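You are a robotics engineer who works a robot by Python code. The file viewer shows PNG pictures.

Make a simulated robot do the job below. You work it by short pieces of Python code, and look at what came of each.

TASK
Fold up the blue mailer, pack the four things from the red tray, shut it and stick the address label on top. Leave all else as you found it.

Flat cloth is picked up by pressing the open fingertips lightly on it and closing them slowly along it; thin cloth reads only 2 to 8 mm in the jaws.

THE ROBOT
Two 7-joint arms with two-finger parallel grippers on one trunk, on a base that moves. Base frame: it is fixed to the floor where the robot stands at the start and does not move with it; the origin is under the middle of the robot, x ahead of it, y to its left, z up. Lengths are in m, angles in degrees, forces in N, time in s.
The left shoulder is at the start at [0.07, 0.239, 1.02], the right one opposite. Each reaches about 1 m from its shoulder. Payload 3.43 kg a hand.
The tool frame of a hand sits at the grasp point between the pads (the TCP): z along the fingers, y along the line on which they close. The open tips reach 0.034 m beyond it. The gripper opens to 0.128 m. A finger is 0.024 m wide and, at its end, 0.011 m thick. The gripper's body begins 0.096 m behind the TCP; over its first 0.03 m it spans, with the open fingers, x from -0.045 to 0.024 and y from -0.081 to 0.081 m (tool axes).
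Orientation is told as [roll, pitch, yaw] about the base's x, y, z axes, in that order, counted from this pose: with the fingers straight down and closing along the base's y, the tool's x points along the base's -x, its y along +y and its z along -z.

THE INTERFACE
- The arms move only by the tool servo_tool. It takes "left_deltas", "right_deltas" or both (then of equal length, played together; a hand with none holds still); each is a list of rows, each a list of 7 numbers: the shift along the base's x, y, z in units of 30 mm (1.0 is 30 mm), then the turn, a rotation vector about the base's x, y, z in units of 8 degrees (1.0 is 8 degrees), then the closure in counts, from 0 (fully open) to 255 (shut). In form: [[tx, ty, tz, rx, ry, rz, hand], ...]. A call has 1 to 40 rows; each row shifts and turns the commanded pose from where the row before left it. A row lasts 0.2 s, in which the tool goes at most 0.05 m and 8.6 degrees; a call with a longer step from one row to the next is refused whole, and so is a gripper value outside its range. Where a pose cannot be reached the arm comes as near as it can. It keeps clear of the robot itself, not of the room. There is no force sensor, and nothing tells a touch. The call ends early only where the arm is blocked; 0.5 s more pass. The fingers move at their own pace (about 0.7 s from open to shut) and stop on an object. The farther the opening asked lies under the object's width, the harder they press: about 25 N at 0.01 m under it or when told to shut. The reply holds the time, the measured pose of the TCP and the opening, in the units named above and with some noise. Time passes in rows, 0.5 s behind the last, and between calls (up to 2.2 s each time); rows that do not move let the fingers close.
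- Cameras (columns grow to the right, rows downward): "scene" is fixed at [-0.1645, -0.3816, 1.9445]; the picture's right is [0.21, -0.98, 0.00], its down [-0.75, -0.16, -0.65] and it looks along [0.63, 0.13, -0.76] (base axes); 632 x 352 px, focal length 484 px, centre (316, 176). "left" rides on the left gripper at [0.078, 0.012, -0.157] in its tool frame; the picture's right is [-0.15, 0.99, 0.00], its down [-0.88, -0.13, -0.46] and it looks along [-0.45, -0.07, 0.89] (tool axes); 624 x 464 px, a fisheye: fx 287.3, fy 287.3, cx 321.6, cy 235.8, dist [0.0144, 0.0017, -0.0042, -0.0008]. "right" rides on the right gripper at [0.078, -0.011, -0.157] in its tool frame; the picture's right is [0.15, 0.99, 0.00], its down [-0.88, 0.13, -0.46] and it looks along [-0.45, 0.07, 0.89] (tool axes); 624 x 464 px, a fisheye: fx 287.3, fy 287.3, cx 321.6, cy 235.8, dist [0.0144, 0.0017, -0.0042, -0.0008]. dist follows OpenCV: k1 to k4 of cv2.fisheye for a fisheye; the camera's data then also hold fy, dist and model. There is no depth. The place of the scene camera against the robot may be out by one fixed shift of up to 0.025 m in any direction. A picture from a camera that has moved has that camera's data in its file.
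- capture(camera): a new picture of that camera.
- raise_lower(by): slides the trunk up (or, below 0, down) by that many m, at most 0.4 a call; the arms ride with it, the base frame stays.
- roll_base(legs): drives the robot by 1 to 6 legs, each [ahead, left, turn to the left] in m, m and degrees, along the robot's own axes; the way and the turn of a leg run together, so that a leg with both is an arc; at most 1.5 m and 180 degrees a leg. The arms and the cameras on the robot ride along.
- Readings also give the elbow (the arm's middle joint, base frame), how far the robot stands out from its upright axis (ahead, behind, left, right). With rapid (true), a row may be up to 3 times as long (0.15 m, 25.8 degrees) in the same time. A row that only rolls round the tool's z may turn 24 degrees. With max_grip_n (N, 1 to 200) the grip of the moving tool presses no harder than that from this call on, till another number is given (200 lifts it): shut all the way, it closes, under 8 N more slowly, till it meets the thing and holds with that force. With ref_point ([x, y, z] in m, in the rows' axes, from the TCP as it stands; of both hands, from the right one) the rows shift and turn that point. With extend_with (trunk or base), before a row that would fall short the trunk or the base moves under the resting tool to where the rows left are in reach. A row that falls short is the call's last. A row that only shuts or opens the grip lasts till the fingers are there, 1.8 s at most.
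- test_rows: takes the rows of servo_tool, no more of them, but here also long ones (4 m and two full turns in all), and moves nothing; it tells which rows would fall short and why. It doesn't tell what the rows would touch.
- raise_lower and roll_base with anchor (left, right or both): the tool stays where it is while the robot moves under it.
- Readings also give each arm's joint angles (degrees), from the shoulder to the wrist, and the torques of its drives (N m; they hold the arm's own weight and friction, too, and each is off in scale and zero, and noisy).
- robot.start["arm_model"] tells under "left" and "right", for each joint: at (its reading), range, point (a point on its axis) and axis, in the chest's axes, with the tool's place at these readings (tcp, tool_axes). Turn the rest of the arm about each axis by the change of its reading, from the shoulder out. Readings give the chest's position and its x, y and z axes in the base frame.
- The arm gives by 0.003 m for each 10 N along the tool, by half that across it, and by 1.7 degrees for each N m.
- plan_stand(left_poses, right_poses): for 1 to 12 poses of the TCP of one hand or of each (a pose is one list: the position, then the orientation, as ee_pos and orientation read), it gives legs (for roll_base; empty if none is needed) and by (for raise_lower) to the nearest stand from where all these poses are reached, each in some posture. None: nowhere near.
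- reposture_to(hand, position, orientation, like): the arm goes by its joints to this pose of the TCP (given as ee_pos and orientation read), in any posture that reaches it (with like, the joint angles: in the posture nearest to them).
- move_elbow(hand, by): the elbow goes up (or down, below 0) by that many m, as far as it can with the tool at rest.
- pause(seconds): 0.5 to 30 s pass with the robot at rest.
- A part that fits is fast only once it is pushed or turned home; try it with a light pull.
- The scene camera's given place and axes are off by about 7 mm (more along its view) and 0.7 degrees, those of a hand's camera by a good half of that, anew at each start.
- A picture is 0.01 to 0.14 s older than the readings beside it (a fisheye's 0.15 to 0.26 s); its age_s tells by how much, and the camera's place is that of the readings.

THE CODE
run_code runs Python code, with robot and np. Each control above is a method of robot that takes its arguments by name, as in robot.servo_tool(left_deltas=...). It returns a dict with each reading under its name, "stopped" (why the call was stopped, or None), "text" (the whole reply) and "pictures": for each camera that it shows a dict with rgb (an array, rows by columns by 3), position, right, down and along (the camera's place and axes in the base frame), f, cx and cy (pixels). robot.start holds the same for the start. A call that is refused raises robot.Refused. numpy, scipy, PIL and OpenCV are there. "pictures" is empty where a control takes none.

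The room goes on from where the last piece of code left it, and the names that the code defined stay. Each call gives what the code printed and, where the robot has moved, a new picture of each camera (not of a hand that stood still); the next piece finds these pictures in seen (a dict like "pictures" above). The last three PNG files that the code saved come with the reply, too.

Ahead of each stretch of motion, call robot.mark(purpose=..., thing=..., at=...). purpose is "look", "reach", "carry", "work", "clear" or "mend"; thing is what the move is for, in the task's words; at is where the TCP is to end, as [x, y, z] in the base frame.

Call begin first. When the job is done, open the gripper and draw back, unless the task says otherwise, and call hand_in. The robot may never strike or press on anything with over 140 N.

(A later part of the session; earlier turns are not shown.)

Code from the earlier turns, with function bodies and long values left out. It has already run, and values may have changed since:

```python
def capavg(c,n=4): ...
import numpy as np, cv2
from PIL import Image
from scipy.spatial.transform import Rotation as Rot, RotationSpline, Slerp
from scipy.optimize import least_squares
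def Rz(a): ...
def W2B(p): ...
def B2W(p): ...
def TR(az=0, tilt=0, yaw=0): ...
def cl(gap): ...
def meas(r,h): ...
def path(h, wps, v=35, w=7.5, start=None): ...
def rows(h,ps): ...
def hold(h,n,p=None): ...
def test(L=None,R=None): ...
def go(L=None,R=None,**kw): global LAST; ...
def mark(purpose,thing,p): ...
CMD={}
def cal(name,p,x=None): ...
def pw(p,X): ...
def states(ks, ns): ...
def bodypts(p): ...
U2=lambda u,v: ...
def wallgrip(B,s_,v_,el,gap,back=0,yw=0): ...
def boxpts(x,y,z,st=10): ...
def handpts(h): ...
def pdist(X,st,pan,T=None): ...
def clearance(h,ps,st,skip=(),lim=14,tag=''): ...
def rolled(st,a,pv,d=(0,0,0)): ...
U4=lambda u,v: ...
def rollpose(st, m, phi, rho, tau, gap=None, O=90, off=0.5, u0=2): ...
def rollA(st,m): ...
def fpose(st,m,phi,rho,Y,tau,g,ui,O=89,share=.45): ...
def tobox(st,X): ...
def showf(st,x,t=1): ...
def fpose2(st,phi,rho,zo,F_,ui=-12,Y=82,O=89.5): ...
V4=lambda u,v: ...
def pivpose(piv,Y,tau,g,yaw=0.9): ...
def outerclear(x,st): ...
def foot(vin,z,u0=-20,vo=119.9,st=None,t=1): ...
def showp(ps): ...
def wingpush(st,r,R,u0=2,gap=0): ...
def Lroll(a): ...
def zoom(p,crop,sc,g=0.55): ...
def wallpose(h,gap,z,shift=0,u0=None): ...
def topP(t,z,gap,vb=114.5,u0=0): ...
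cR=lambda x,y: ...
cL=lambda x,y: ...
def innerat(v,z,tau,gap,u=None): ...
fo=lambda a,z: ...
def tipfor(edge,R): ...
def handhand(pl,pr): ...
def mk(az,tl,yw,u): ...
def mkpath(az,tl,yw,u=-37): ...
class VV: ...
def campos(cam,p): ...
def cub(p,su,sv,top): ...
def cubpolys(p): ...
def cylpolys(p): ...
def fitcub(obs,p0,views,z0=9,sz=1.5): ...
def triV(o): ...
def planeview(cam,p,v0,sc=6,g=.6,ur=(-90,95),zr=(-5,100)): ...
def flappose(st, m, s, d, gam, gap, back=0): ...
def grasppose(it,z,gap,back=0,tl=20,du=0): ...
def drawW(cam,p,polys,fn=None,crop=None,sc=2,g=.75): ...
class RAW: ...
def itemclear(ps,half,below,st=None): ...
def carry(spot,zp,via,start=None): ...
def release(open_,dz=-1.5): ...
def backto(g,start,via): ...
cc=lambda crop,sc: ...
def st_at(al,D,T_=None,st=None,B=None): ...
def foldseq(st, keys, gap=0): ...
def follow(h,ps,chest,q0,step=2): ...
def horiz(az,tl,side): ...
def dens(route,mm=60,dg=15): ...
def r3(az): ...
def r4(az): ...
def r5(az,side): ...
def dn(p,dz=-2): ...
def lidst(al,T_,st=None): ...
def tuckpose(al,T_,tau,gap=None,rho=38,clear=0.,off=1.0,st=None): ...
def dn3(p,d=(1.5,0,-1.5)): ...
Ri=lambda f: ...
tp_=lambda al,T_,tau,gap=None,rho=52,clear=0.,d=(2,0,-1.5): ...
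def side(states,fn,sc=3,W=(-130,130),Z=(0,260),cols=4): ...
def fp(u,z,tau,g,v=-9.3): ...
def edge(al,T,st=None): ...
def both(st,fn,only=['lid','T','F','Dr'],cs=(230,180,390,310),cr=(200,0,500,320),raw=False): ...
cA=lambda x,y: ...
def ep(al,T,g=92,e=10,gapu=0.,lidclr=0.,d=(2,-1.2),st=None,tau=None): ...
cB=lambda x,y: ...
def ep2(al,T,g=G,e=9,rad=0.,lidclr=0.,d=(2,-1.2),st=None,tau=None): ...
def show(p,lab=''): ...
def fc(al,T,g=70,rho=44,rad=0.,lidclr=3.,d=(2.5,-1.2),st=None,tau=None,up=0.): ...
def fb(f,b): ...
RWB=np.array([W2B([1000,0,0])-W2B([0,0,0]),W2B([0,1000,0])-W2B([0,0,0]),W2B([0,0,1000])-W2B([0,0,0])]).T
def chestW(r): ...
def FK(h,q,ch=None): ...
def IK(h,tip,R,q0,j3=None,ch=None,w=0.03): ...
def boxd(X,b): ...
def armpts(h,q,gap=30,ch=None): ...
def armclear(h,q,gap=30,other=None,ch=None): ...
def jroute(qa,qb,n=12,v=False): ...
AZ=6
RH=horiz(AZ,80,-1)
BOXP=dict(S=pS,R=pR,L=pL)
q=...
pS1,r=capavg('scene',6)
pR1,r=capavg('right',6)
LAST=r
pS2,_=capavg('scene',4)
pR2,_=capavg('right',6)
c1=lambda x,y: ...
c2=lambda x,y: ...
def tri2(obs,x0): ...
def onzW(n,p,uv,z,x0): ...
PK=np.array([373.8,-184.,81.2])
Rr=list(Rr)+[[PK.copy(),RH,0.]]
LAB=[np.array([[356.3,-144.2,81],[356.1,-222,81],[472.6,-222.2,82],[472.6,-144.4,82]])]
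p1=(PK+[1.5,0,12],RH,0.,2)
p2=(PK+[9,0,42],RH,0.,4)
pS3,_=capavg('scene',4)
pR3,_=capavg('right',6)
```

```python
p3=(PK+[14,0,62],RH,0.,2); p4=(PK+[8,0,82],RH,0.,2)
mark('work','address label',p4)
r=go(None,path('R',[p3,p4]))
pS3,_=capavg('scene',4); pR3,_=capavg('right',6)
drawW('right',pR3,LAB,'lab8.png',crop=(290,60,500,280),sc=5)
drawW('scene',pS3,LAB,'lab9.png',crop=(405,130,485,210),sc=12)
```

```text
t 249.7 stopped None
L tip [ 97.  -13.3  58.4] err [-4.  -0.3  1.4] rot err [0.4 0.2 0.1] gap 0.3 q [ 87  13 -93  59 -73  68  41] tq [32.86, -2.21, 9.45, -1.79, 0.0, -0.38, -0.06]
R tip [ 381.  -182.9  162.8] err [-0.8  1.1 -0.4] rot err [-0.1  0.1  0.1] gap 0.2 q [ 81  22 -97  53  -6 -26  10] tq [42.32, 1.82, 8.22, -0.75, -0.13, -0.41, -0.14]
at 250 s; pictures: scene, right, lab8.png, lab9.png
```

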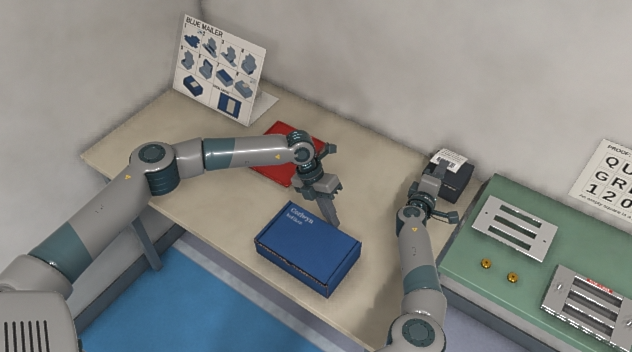

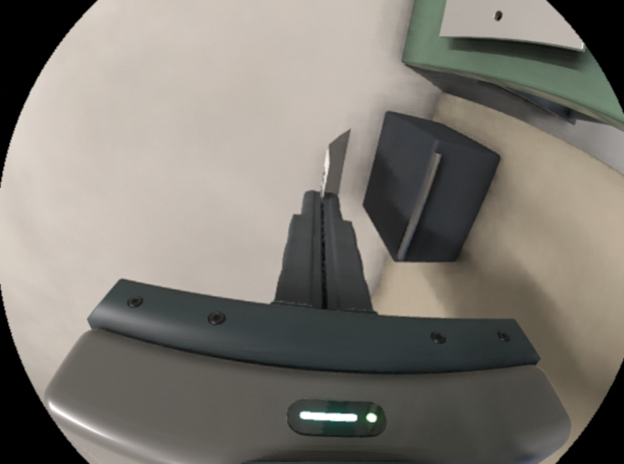

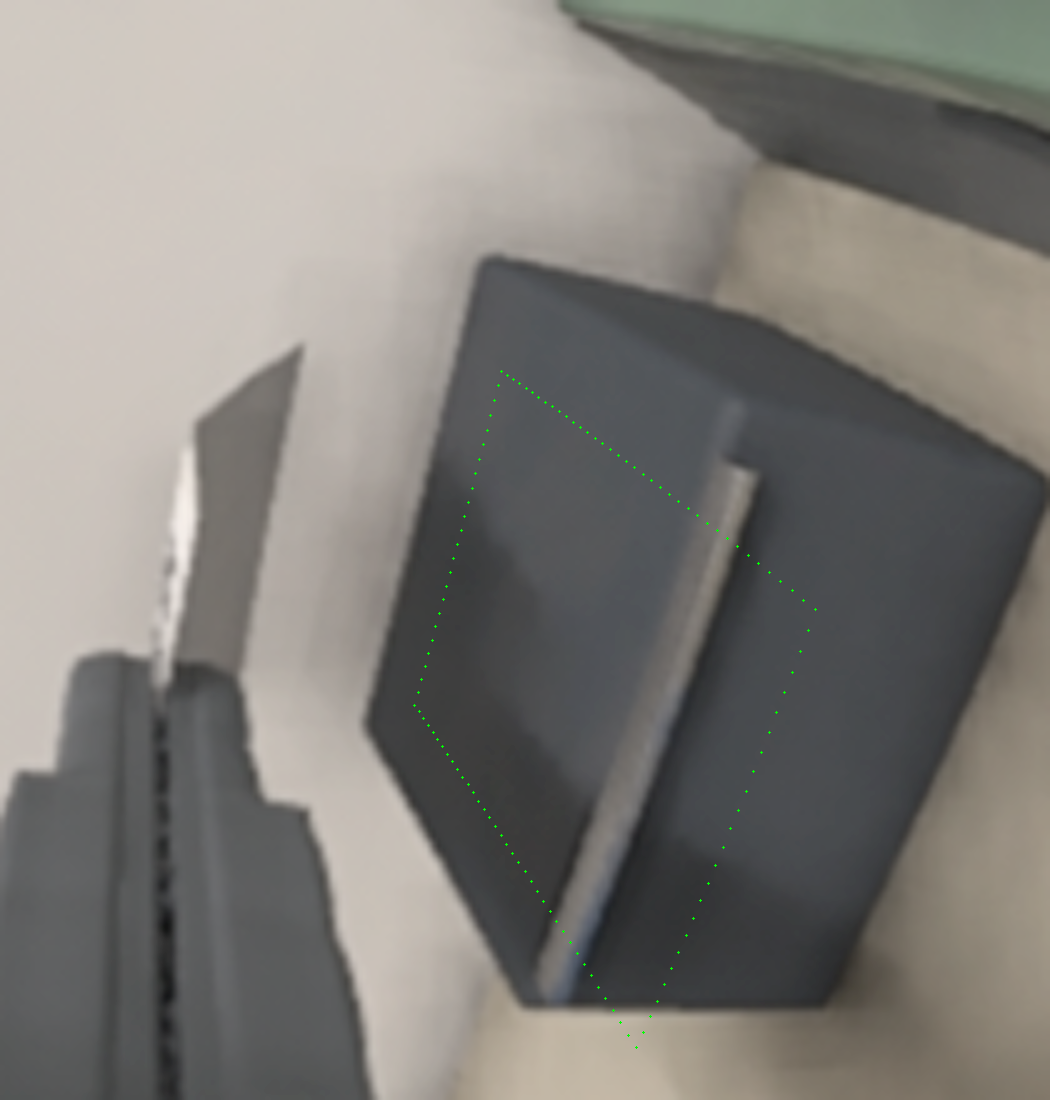

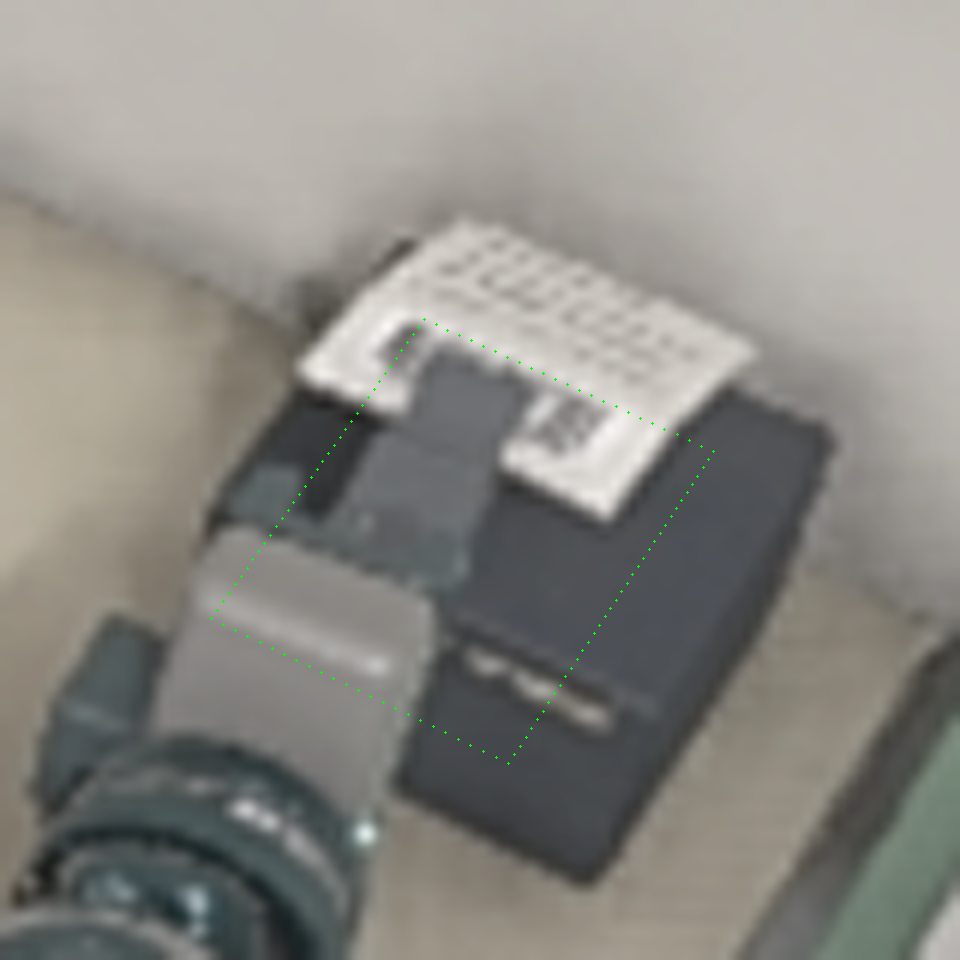

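```python
c3=lambda x,y:((x+.5)/5-.5+290,(y+.5)/5-.5+60)
c4=lambda x,y:((x+.5)/12-.5+405,(y+.5)/12-.5+130)
X,e=tri2([('right',pR3,c3(304,343)),('scene',pS3,c4(762,352))],(470,-222,125)); t,R_,g=meas(LAST,'R'); print('far right',X,e,X-t)
print('near',[onzW('scene',pS3,c4(*uv),t[2]+3,(360,-180))-t[:2] for uv in[(295,370),(610,522)]],'far',[onzW('scene',pS3,c4(*uv),X[2],(470,-180))-t[:2] for uv in[(463,214),(762,352)]])
# lid pose
c5=lambda x,y:((x+.5)/9-.5+240,(y+.5)/9-.5+190)
cB=lambda x,y:((x-960+.5)/3-.5+200,(y+.5)/3-.5)
print('lid scene',[onzW('scene',pS1,c5(*uv),z,(0,0)) for uv,z in[((165,457),78),((768,846),78),((1058,460),81),((472,112),81)]])
print('lid R',[onzW('right',BOXP['R'],cB(*uv),z,(0,0)) for uv,z in[((1282,49),78),((1186,833),78),((1843,200),81)]])
print('logo',[onzW('right',BOXP['R'],cB(*uv),81,(0,0)) for uv in[(1800,225),(1733,482),(1702,478),(1695,198),(1660,385)]])
```

```text
far right [ 466.7 -222.9  126.1] [ 0.  -0.4 -1.2 -0.4] [ 85.7004 -39.9764 -36.7375]
near [array([-17.2996,  35.9236]), array([-18.7996, -42.7764])] far [array([87.5004, 35.1236]), array([ 86.4004, -43.3764])]
lid scene [array([-66.8, 122. ]), array([-70.3, -94.1]), array([ 78.7, -95.4]), array([ 83.6, 121.3])]
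lid R [array([-68. , 124.5]), array([-71.4, -91.7]), array([ 82.5, 123.6])]
logo [array([ 69.9, 111.9]), array([67.1, 37.5]), array([57. , 36.7]), array([ 37.4, 109.2]), array([38. , 58.7])]
at 250 s; pictures: none, as the robot has not moved
```

```python
RP=horiz(AZ-0.9,80,-1)
HOV=np.array([-24.,-7.2,132])
RL=Rz(-1)@TR(0,0,90)
print(RL.round(2))
WR=[(np.array([170,-176,163.]),RH,0.),(np.array([20,-120,155.]),RP,0.),(np.array([-20,-50,142.]),RP,0.),(HOV,RP,0.,3)]
Rr=path('R',WR,v=40)
cl0=CMD['L']; sl=Slerp([0,1],Rot.from_matrix([cl0[1],RL]))
n=len(Rr)
Lr=path('L',[(np.array([105,-12,98.]),cl0[1],0.,3),(np.array([76,-8.7,135.]),RL,0.,n-5)]); Lr=list(Lr)+list(hold('L',n-len(Lr),Lr[-1]))
print(n,len(Lr)); test(Lr,Rr)
CH=chestW(LAST); q=np.array(LAST['right_joint angles']); ql=np.array(LAST['left_joint angles'])
for a,b in zip(Lr,Rr):
    ql,e1=IK('left',a[0],a[1],ql,j3=-93); q,e=IK('right',b[0],b[1],q,j3=-88)
    print(b[0].round(),q.round(),round(e,1),a[0].round(),ql.round(),armclear('right',q,0,armpts('left',ql,0)))
```

```text
[[-0.02 -1.    0.  ]
 [-1.    0.02  0.  ]
 [ 0.    0.   -1.  ]]
15 15
Traceback (most recent call last):
  File "code200", line 11, in <module>
    print(n,len(Lr)); test(Lr,Rr)
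                      ~~~~^^^^^^^
ValueError: setting an array element with a sequence. The requested array has an inhomogeneous shape after 1 dimensions. The detected shape was (4,) + inhomogeneous part.
at 250 s; pictures: none, as the robot has not moved
```

```python
Lr=list(path('L',[(np.array([105,-12,98.]),cl0[1],0.,3),(np.array([76,-8.7,135.]),RL,0.,n-3)]))
print(n,len(Lr),[type(x) for x in Lr[-1]],len(Lr[-1]),len(Rr[-1])); test(Lr,Rr)
CH=chestW(LAST); q=np.array(LAST['right_joint angles']); ql=np.array(LAST['left_joint angles'])
for a,b in zip(Lr,Rr):
    ql,e1=IK('left',a[0],a[1],ql,j3=-93); q,e=IK('right',b[0],b[1],q,j3=-88)
    print(b[0].round(),q.round(),round(e,1),a[0].round(),ql.round(),armclear('right',q,0,armpts('left',ql,0)))
```

```text
15 15 [<class 'numpy.ndarray'>, <class 'numpy.ndarray'>, <class 'numpy.float64'>] 3 3
Traceback (most recent call last):
  File "code201", line 3, in <module>
    print(n,len(Lr),[type(x) for x in Lr[-1]],len(Lr[-1]),len(Rr[-1])); test(Lr,Rr)
                                                                        ~~~~^^^^^^^
ValueError: setting an array element with a sequence. The requested array has an inhomogeneous shape after 1 dimensions. The detected shape was (4,) + inhomogeneous part.
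at 250 s; pictures: none, as the robot has not moved
```

```python
import traceback,dis
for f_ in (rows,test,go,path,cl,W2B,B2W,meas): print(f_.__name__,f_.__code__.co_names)
print(CMD)
for h,ps in(('L',Lr),('R',Rr)):
    try: print(h,np.array(rows(h,ps)).round(2)[:3])
    except Exception as ex: print(h,traceback.format_exc())
print(Lr[0],Rr[0])
```

```text
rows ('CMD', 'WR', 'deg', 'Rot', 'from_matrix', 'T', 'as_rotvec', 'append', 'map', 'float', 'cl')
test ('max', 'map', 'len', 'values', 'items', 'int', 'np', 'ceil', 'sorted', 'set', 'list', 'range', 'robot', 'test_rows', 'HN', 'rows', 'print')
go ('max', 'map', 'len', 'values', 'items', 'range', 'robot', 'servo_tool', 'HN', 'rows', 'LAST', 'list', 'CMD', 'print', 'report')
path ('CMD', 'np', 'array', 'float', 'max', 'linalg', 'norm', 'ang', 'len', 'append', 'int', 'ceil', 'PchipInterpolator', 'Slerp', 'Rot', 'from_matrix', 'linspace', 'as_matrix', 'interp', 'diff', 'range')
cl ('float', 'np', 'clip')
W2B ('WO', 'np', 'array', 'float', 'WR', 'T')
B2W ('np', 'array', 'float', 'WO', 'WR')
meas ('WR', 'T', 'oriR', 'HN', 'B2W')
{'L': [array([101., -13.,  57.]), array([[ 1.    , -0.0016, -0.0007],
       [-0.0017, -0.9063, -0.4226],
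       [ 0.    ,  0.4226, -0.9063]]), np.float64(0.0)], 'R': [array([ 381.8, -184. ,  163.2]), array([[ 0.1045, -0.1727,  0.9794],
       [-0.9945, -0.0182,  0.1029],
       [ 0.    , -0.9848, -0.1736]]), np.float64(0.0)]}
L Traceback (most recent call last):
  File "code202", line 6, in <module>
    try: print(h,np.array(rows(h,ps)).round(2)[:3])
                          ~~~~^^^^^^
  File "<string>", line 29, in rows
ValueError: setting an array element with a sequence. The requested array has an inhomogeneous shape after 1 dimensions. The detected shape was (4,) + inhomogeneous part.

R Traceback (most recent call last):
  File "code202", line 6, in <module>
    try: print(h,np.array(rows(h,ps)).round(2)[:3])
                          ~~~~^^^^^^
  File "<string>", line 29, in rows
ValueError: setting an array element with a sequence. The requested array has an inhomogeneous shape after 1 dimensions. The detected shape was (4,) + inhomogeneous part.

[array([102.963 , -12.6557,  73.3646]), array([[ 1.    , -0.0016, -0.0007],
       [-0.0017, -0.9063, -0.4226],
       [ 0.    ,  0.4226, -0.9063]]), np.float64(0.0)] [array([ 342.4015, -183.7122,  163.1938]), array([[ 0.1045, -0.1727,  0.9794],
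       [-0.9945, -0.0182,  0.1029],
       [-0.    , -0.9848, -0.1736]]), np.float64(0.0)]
at 250 s; pictures: none, as the robot has not moved
```

```python
WAY=WR; WR=RWB.copy()
print(W2B([0,0,0]),W2B([100,0,0]),np.abs(WR@WR.T-np.eye(3)).max(),meas(LAST,'R')[0],meas(LAST,'L')[0])
test(Lr,Rr)
CH=chestW(LAST); q=np.array(LAST['right_joint angles']); ql=np.array(LAST['left_joint angles'])
for a,b in zip(Lr,Rr):
    ql,e1=IK('left',a[0],a[1],ql,j3=-93); q,e=IK('right',b[0],b[1],q,j3=-88)
    print(b[0].round(),q.round(),round(e,1),a[0].round(),ql.round(),armclear('right',q,0,armpts('left',ql,0)))
```

```text
[ 0.496  -0.2205  0.775 ] [ 0.5878 -0.2601  0.775 ] 2.220446049250313e-16 [ 380.9996 -182.9236  162.8375] [ 96.9656 -13.2858  58.3862]
15 rows: every row is in reach
[ 342. -184.  163.] [ 76.  27. -88.  66.  -5. -33.   1.] 0.0 [103. -13.  73.] [ 88.  12. -93.  56. -71.  69.  39.] {'table': (148, 100), 'box': (109, 79), 'bench': (129, 80), 'disp': (280, 86), 'L': 132}
[ 304. -183.  163.] [ 75.  32. -88.  77.  -6. -40.   1.] 0.0 [104. -12.  88.] [ 89.  12. -93.  56. -70.  70.  39.] {'table': (148, 100), 'box': (108, 64), 'bench': (149, 81), 'disp': (316, 111), 'L': 125}
[ 265. -182.  163.] [ 74.  36. -88.  87.  -6. -45.   1.] 0.0 [105. -12.  98.] [ 90.  12. -93.  56. -69.  71.  39.] {'table': (148, 100), 'box': (107, 56), 'bench': (173, 87), 'disp': (352, 143), 'L': 120}
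[ 227. -180.  163.] [ 73.  39. -88.  95.  -7. -51.   1.] 0.0 [105. -12. 104.] [ 90.  10. -93.  52. -69.  74.  31.] {'table': (148, 100), 'box': (106, 49), 'bench': (201, 108), 'disp': (388, 176), 'L': 111}
[ 190. -177.  163.] [ 72.  41. -88. 103.  -8. -56.   1.] 0.0 [104. -11. 109.] [ 91.   8. -93.  49. -69.  77.  22.] {'table': (148, 100), 'box': (105, 47), 'bench': (231, 135), 'disp': (424, 211), 'L': 109}
[ 152. -174.  163.] [ 71.  43. -88. 110.  -9. -61.   1.] 0.0 [104. -11. 114.] [ 92.   6. -93.  46. -69.  80.  14.] {'table': (148, 100), 'box': (105, 44), 'bench': (263, 137), 'disp': (460, 246), 'L': 113}
[ 113. -165.  162.] [ 69.  44. -88. 117. -10. -68.   1.] 0.0 [102. -11. 118.] [ 92.   5. -93.  44. -70.  83.   7.] {'table': (150, 99), 'box': (112, 35), 'bench': (299, 150), 'disp': (498, 284), 'L': 119}
[  74. -151.  160.] [ 67.  44. -88. 124. -12. -75.  -0.] 0.0 [101. -11. 122.] [ 93.   3. -93.  42. -71.  85.  -1.] {'table': (159, 97), 'box': (124, 24), 'bench': (333, 174), 'disp': (536, 321), 'L': 120}
[  40. -134.  157.] [ 65.  42. -88. 129. -14. -81.  -1.] 0.0 [ 99. -10. 125.] [ 93.   2. -93.  41. -73.  87.  -8.] {'table': (171, 94), 'box': (139, 30), 'bench': (348, 204), 'disp': (569, 354), 'L': 116}
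[  13. -113.  154.] [ 63.  39. -88. 132. -16. -87.  -3.] 0.0 [ 96. -10. 128.] [ 94.   1. -93.  41. -74.  88. -14.] {'table': (170, 92), 'box': (154, 51), 'bench': (349, 233), 'disp': (580, 380), 'L': 114}
[-10. -77. 147.] [ 60.  33. -88. 133. -19. -94.  -5.] 0.0 [ 93. -10. 131.] [ 94.   1. -93.  42. -76.  89. -20.] {'table': (143, 91), 'box': (163, 54), 'bench': (343, 272), 'disp': (571, 404), 'L': 108}
[-20. -47. 141.] [ 58.  29. -88. 132. -21. -97.  -7.] 0.0 [ 90.  -9. 132.] [ 94.   1. -93.  44. -78.  90. -26.] {'table': (126, 91), 'box': (158, 48), 'bench': (338, 299), 'disp': (564, 416), 'L': 102}
[-22. -29. 137.] [ 58.  26. -88. 130. -22. -98.  -8.] 0.0 [ 86.  -9. 134.] [ 95.   1. -93.  47. -80.  90. -31.] {'table': (119, 88), 'box': (151, 44), 'bench': (335, 314), 'disp': (560, 421), 'L': 96}
[-24. -14. 134.] [ 57.  24. -88. 129. -22. -99.  -8.] 0.0 [ 81.  -9. 135.] [ 95.   1. -93.  50. -82.  91. -35.] {'table': (114, 86), 'box': (144, 40), 'bench': (333, 325), 'disp': (558, 425), 'L': 92}
[-24.  -7. 132.] [ 57.  23. -88. 128. -23. -99.  -8.] 0.0 [ 76.  -9. 135.] [ 95.   2. -93.  54. -84.  91. -40.] {'table': (111, 85), 'box': (141, 38), 'bench': (332, 331), 'disp': (558, 427), 'L': 86}
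at 250 s; pictures: scene
```

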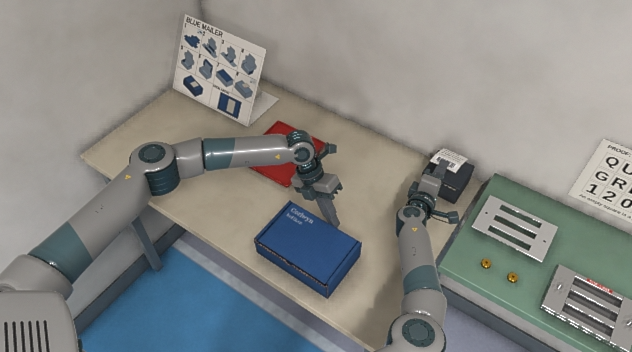

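```python
ext=path('R',[(np.array([-31.6,-7.1,96.]),RP,0.),(np.array([-75,-11,106.]),RP,10.)],start=Rr[-1])
extL=path('L',[(np.array([50,-8.5,78.]),RL,0.,len(ext))],start=Lr[-1])
test(list(Lr)+list(extL),list(Rr)+list(ext))
mark('carry','address label',(HOV,RP,0))
r=go(Lr,Rr)
pS4,_=capavg('scene',6); pR4,_=capavg('right',4); pL4,_=capavg('left',4)
ya=np.radians(-1.0); Ry_=np.array([[np.cos(ya),-np.sin(ya)],[np.sin(ya),np.cos(ya)]])
def rect(c,hu,hv,zf): 
    P_=np.array([[-hu,hv],[-hu,-hv],[hu,-hv],[hu,hv]])@Ry_.T+c; return np.c_[P_,zf(P_[:,0])]
zl=lambda u:81-(81-u)*0.02
TGT=[rect((5.5,-7.7),58.2,38.9,zl),rect((5.9,14.3),75,108,zl)]
drawW('left',pL4,TGT,'pl1.png',sc=2)
drawW('right',pR4,TGT,'pl2.png',crop=(270,60,500,300),sc=4)
drawW('scene',pS4,TGT,'pl3.png',crop=(235,180,375,305),sc=8)
```

```text
18 rows: every row is in reach
t 254.0 stopped None
L tip [ 72.2  -9.4 138.8] err [-3.8 -0.7  3.8] rot err [-0.  -0.3  0.2] gap 0.3 q [ 97   3 -95  56 -82  90 -38] tq [32.93, -0.63, 9.27, -2.74, -0.31, -0.12, -0.05]
R tip [-23.4  -8.7 133.4] err [ 0.6 -1.5  1.4] rot err [0.1 0.1 0. ] gap 0.2 q [  70   21 -101  129  -16 -105    4] tq [27.02, 1.03, 7.82, 3.74, -0.94, -0.17, -0.12]
at 254 s; pictures: scene, right, left, pl1.png, pl2.png, pl3.png
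```

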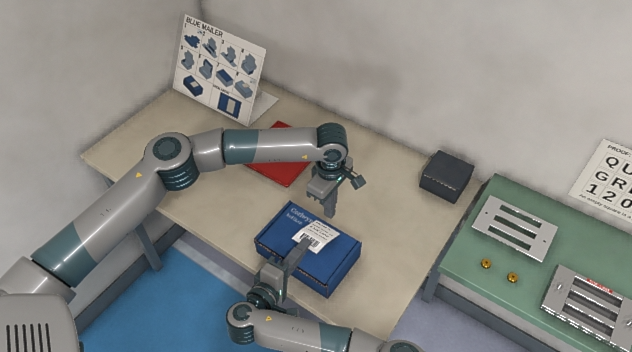

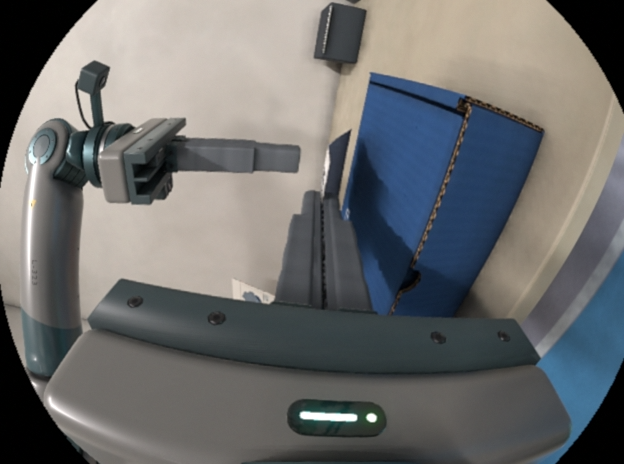

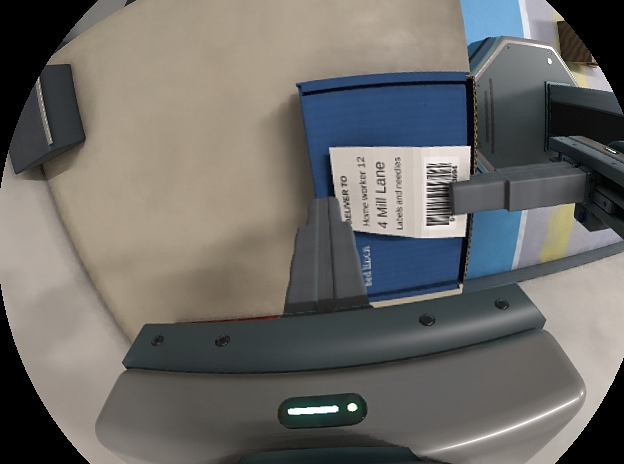

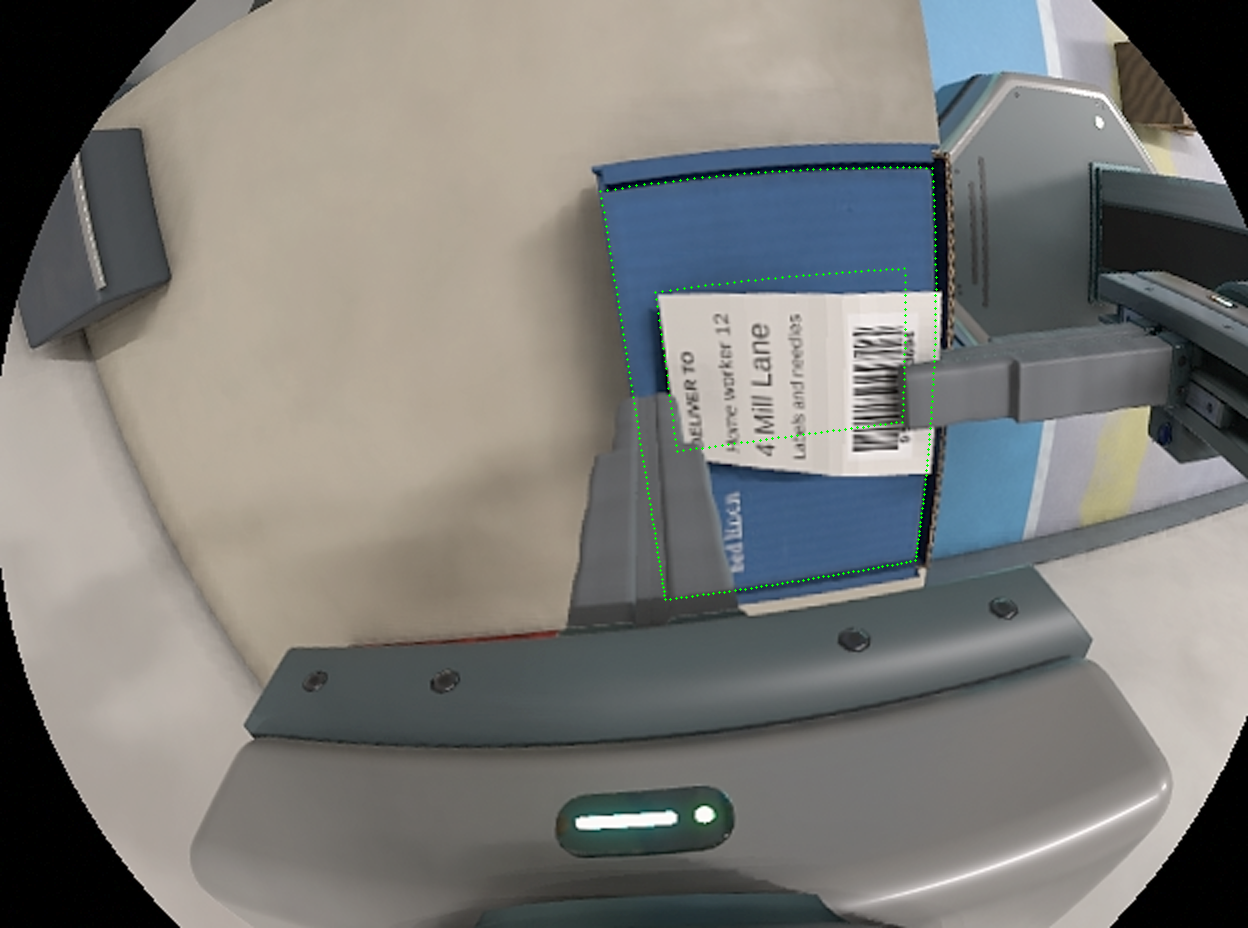

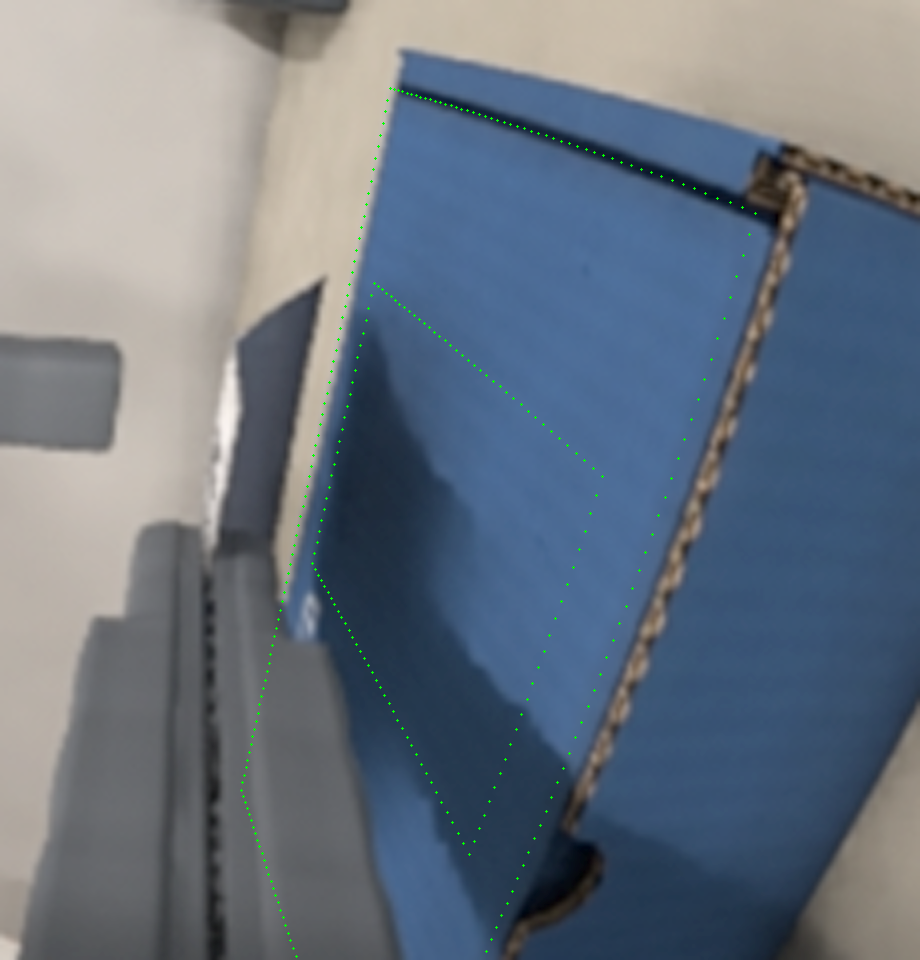

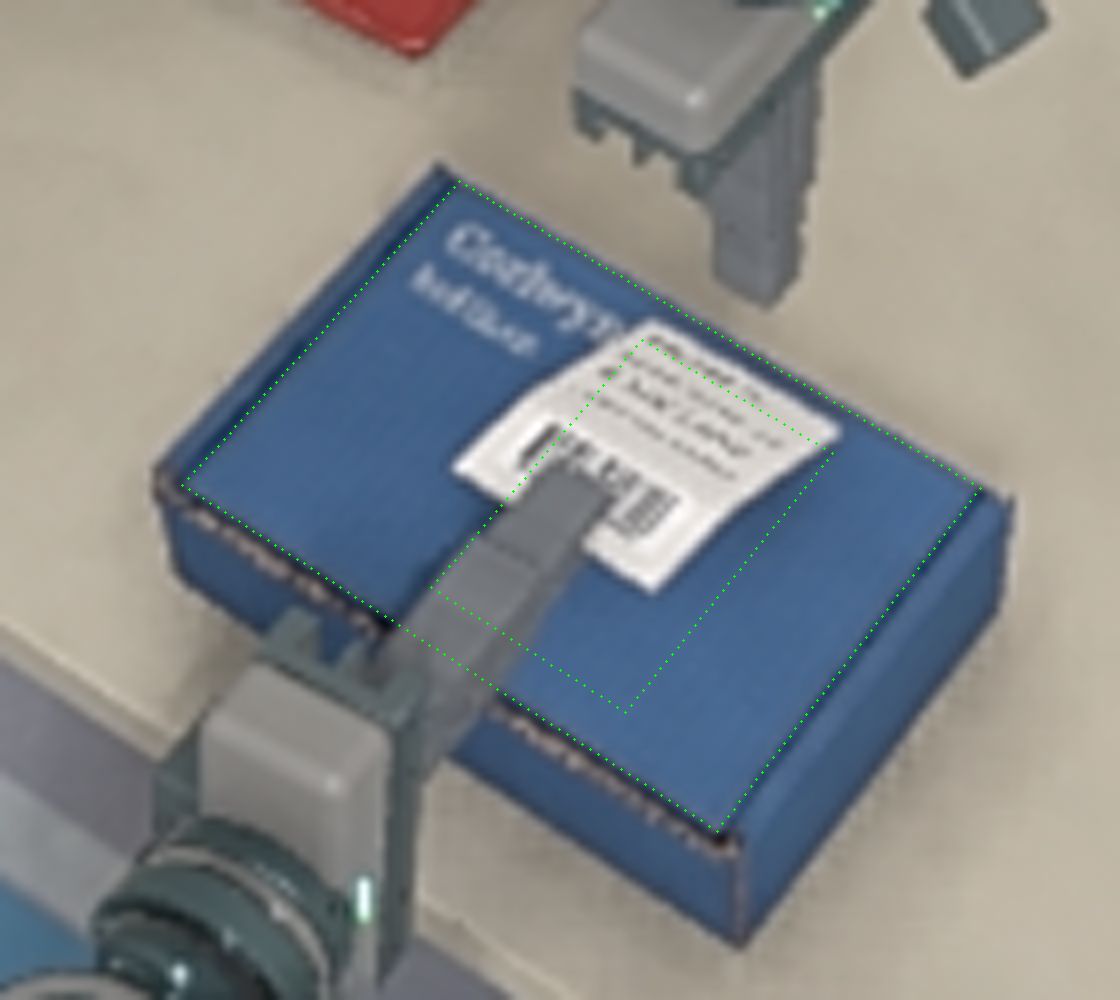

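```python
cl2=lambda x,y:((x+.5)/2-.5,(y+.5)/2-.5); cr4=lambda x,y:((x+.5)/4-.5+270,(y+.5)/4-.5+60); cs8=lambda x,y:((x+.5)/8-.5+235,(y+.5)/8-.5+180)
drawW('left',pL4,[],'pl4.png',crop=(300,125,490,255),sc=6)
tR=meas(LAST,'R')[0]
print('far right L+R',tri2([('left',pL4,cl2(659,294)),('right',pR4,cr4(327,275))],(63,-46,95)))
print('far right L+S',tri2([('left',pL4,cl2(659,294)),('scene',pS4,cs8(845,432))],(63,-46,95)))
print('near right',tri2([('left',pL4,cl2(942,292)),('scene',pS4,cs8(652,596))],(-42,-46,136)))
print('near left',tri2([('left',pL4,cl2(931,474)),('scene',pS4,cs8(450,468))],(-42,30,136)))
print([onzW('left',pL4,cl2(*uv),tR[2]+3.3,(-40,0)) for uv in[(942,292),(931,474)]],tR)
print(TGT[0].round(1))
print(pS4['rgb'].shape)
Image.fromarray(cv2.resize(np.mean([p['rgb'][85:125,205:255].astype(float) for p in (pS1,pS2,pS3,pS4)],0).astype(np.uint8),None,fx=18,fy=18,interpolation=cv2.INTER_CUBIC)).save('sheet.png')
```

```text
far right L+R (array([ 61.5, -48.3,  93. ]), array([ 0. ,  0.2,  0.1, -0.2]))
far right L+S (array([ 61.6, -49.7,  98.8]), array([-0.1, -0.3, -1. , -0.4]))
near right (array([-42.2, -46.4, 137. ]), array([-0.1, -0.3, -0.8, -0.5]))
near left (array([-40.5,  29.5, 137.4]), array([ 0., -0., -0., -0.]))
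[array([-42.4, -46.1]), array([-40.8,  29.9])] [-23.3641  -8.6957 133.4375]
[[-52.   32.2  78.3]
 [-53.4 -45.6  78.3]
 [ 63.  -47.6  80.6]
 [ 64.4  30.2  80.7]]
(352, 632, 3)
at 254 s; pictures: pl4.png, sheet.png
```

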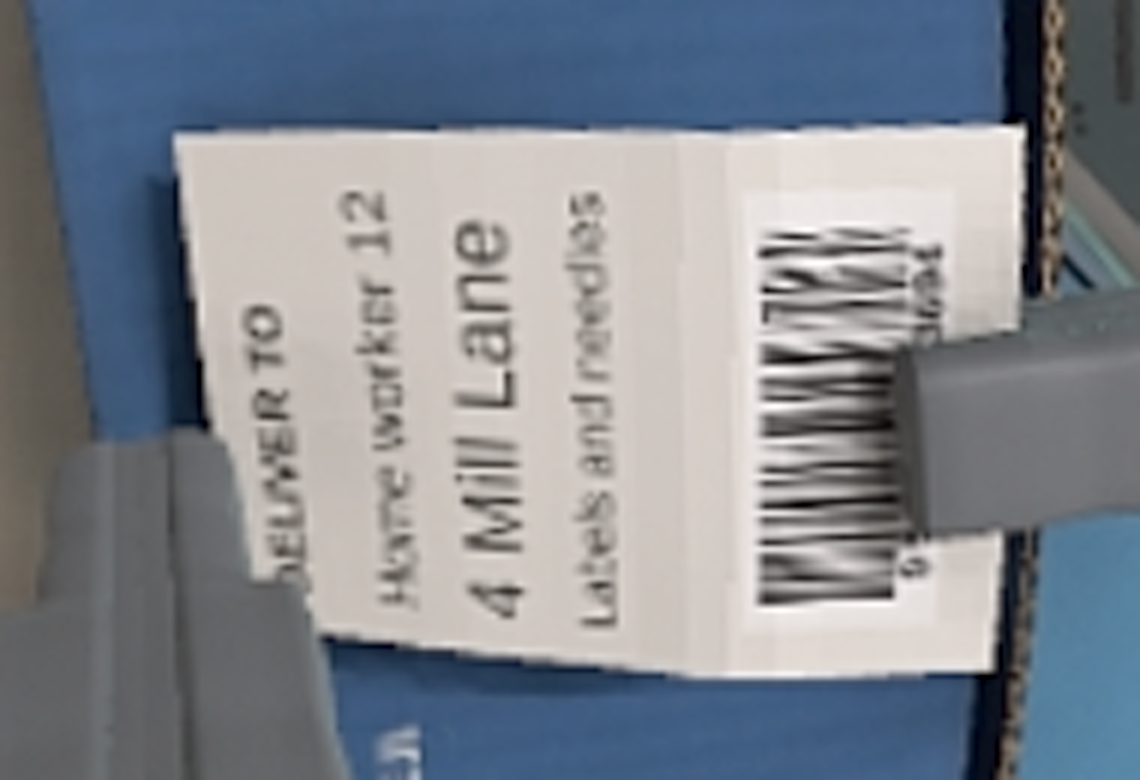

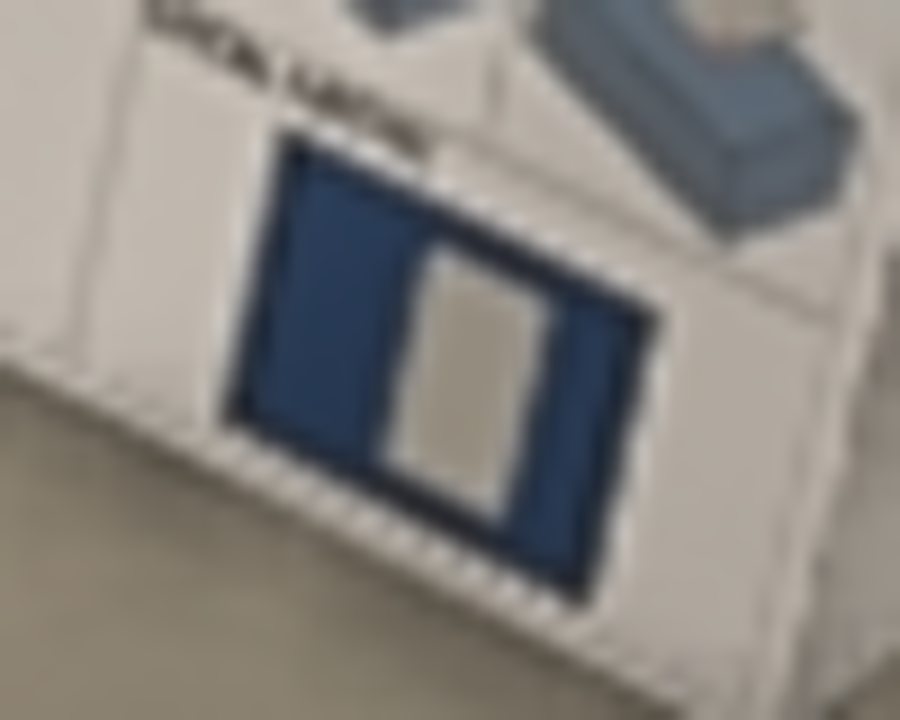

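```python
Rr=path('R',[(np.array([-23.2,-5.8,119.8]),RP,0.,2),(np.array([-29.6,-5.8,106.8]),RP,0.,2),(np.array([-33.2,-5.8,94.8]),RP,0.,2)])
Lr=path('L',[(np.array([62,-8.4,122.]),RL,0.,2),(np.array([54,-8.2,90.]),RL,0.,4)])
mark('carry','address label',Rr[-1])
r=go(Lr,Rr)
pS4,_=capavg('scene',4); pR4,_=capavg('right',4); pL4,_=capavg('left',4)
TGT=[rect((5.5,-7.7),57.5,38,zl),rect((5.9,14.3),75,108,zl)]
drawW('left',pL4,TGT,'pl5.png',crop=(260,60,520,330),sc=4)
drawW('right',pR4,TGT,'pl6.png',crop=(250,60,450,300),sc=4)
```

```text
t 255.7 stopped None
L tip [51.3 -8.5 93.1] err [-2.7 -0.3  3.1] rot err [-0.  -0.3  0.2] gap 0.3 q [ 94   6 -96  64 -84  86 -33] tq [31.47, -1.85, 9.81, -2.66, -0.38, -0.14, -0.05]
R tip [-33.2  -4.9  93.9] err [ 0.   0.9 -0.9] rot err [0.1 0.1 0. ] gap 0.2 q [  66   21 -104  127  -20 -104    6] tq [26.55, -0.35, 8.12, 5.14, -0.81, -0.32, -0.14]
at 256 s; pictures: scene, right, left, pl5.png, pl6.png
```

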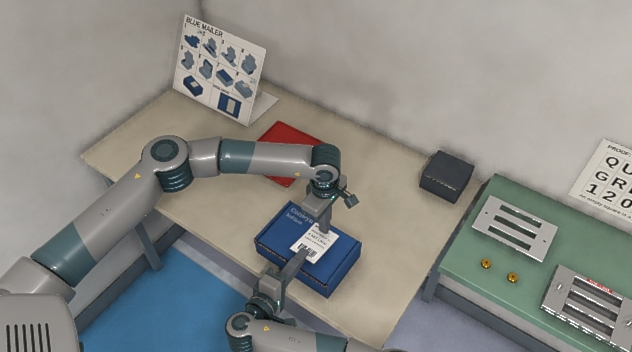

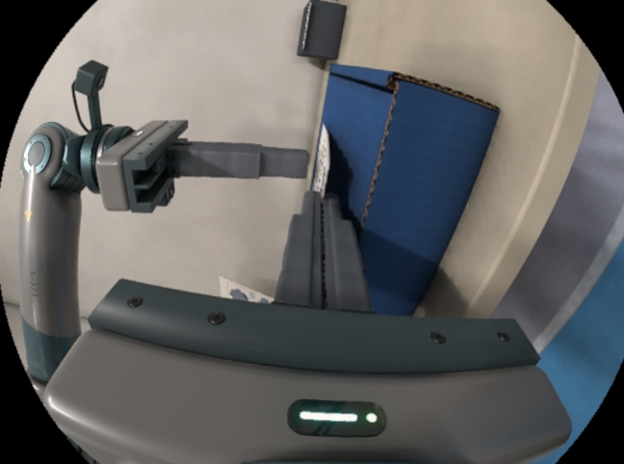

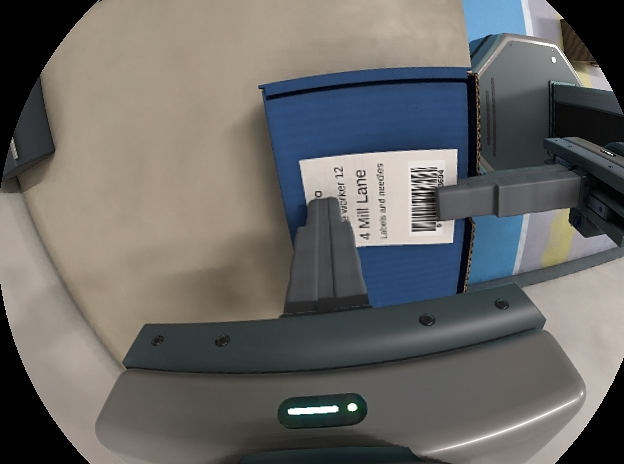

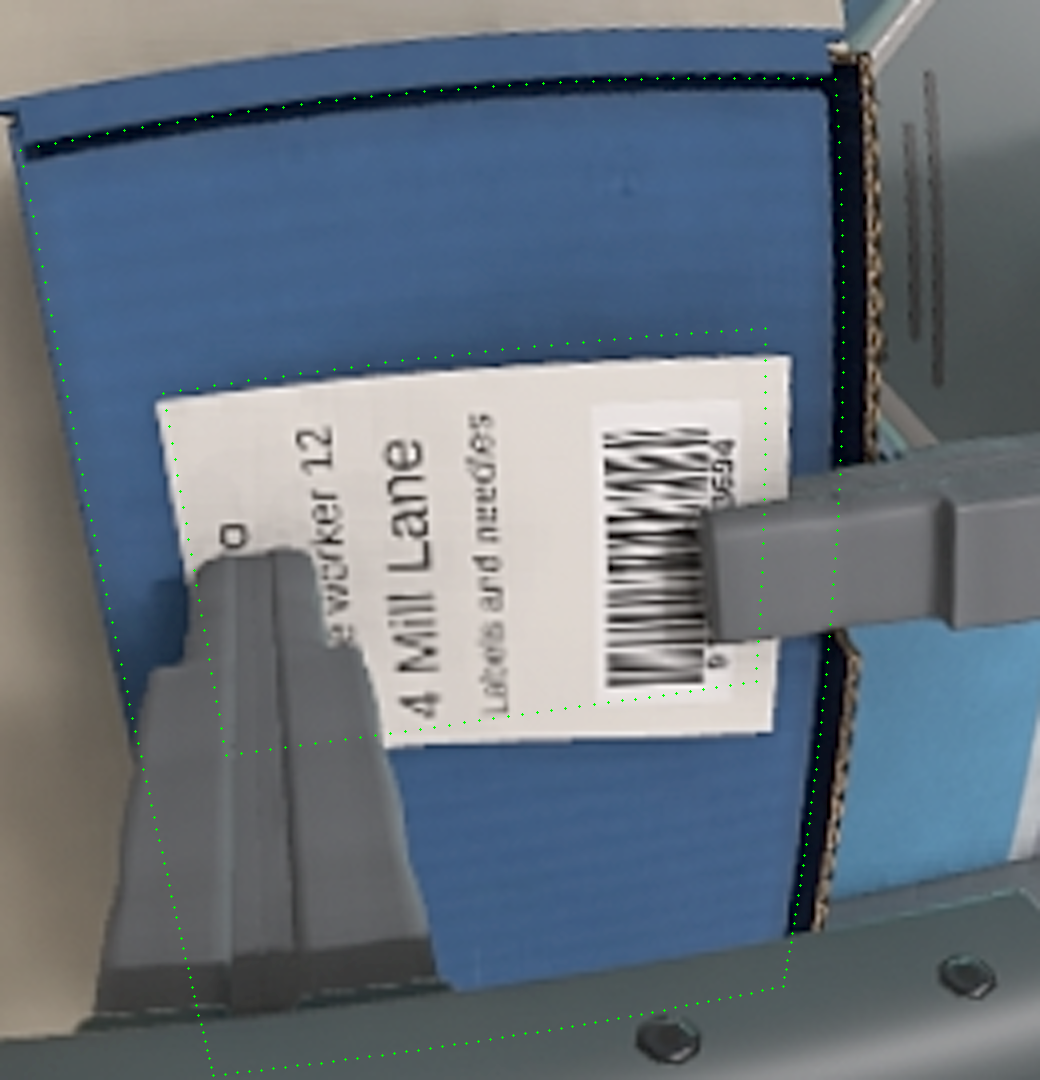

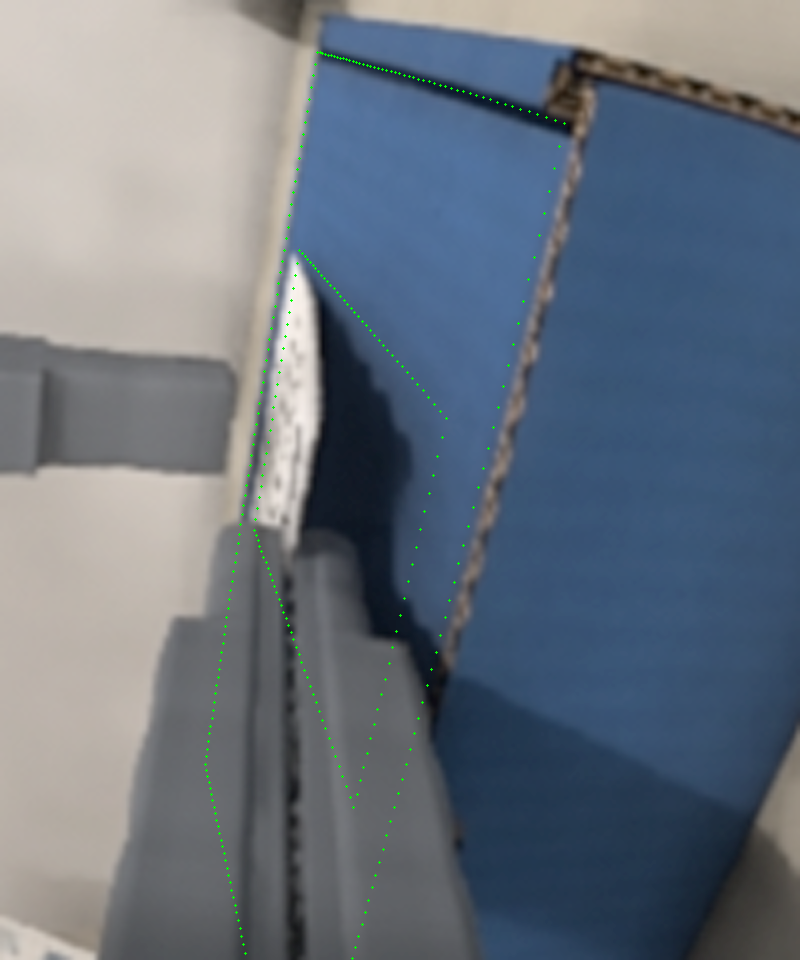

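```python
cR_=CMD['R'][0].copy()
pL_=np.array([54.5,-8.2,75.])
Lr=list(path('L',[(pL_,RL,0.,3)]))
Rr=[[cR_.copy(),RP,0.] for _ in range(3)]+[[cR_+[.5,0,2.5],RP,0.],[cR_+[.8,0,4.5],RP,9.],[cR_+[.8,0,4.6],RP,9.]]
Rr+=list(path('R',[(cR_+[-47,-3.5,9],RP,9.,4)],start=Rr[-1]))
Lr+=[[pL_.copy(),RL,0.] for _ in range(len(Rr)-3)]
test(Lr,Rr)
mark('work','address label',(pL_,RL,0))
r=go(Lr,Rr)
pS4,_=capavg('scene',4); pR4,_=capavg('right',4); pL4,_=capavg('left',4)
drawW('left',pL4,TGT,'pl7.png',crop=(260,60,520,330),sc=4)
drawW('right',pR4,TGT,'pl8.png',crop=(250,60,450,300),sc=4)
```

```text
10 rows: every row is in reach
t 258.1 stopped None
L tip [52.8 -7.1 81.9] err [-1.7  1.1  6.9] rot err [-0.  -0.3  0.2] gap 0.3 q [ 93   6 -97  64 -85  85 -33] tq [28.79, -1.56, 8.43, -2.21, -0.51, -0.21, -0.07]
R tip [-80.2 -10.4 103.3] err [-0.  -1.1 -0.5] rot err [0.3 0.3 0.2] gap 8.4 q [  62   20 -103  134  -24 -111    1] tq [24.53, -0.35, 7.15, 6.06, -0.86, -0.31, -0.15]
at 258 s; pictures: scene, right, left, pl7.png, pl8.png
```

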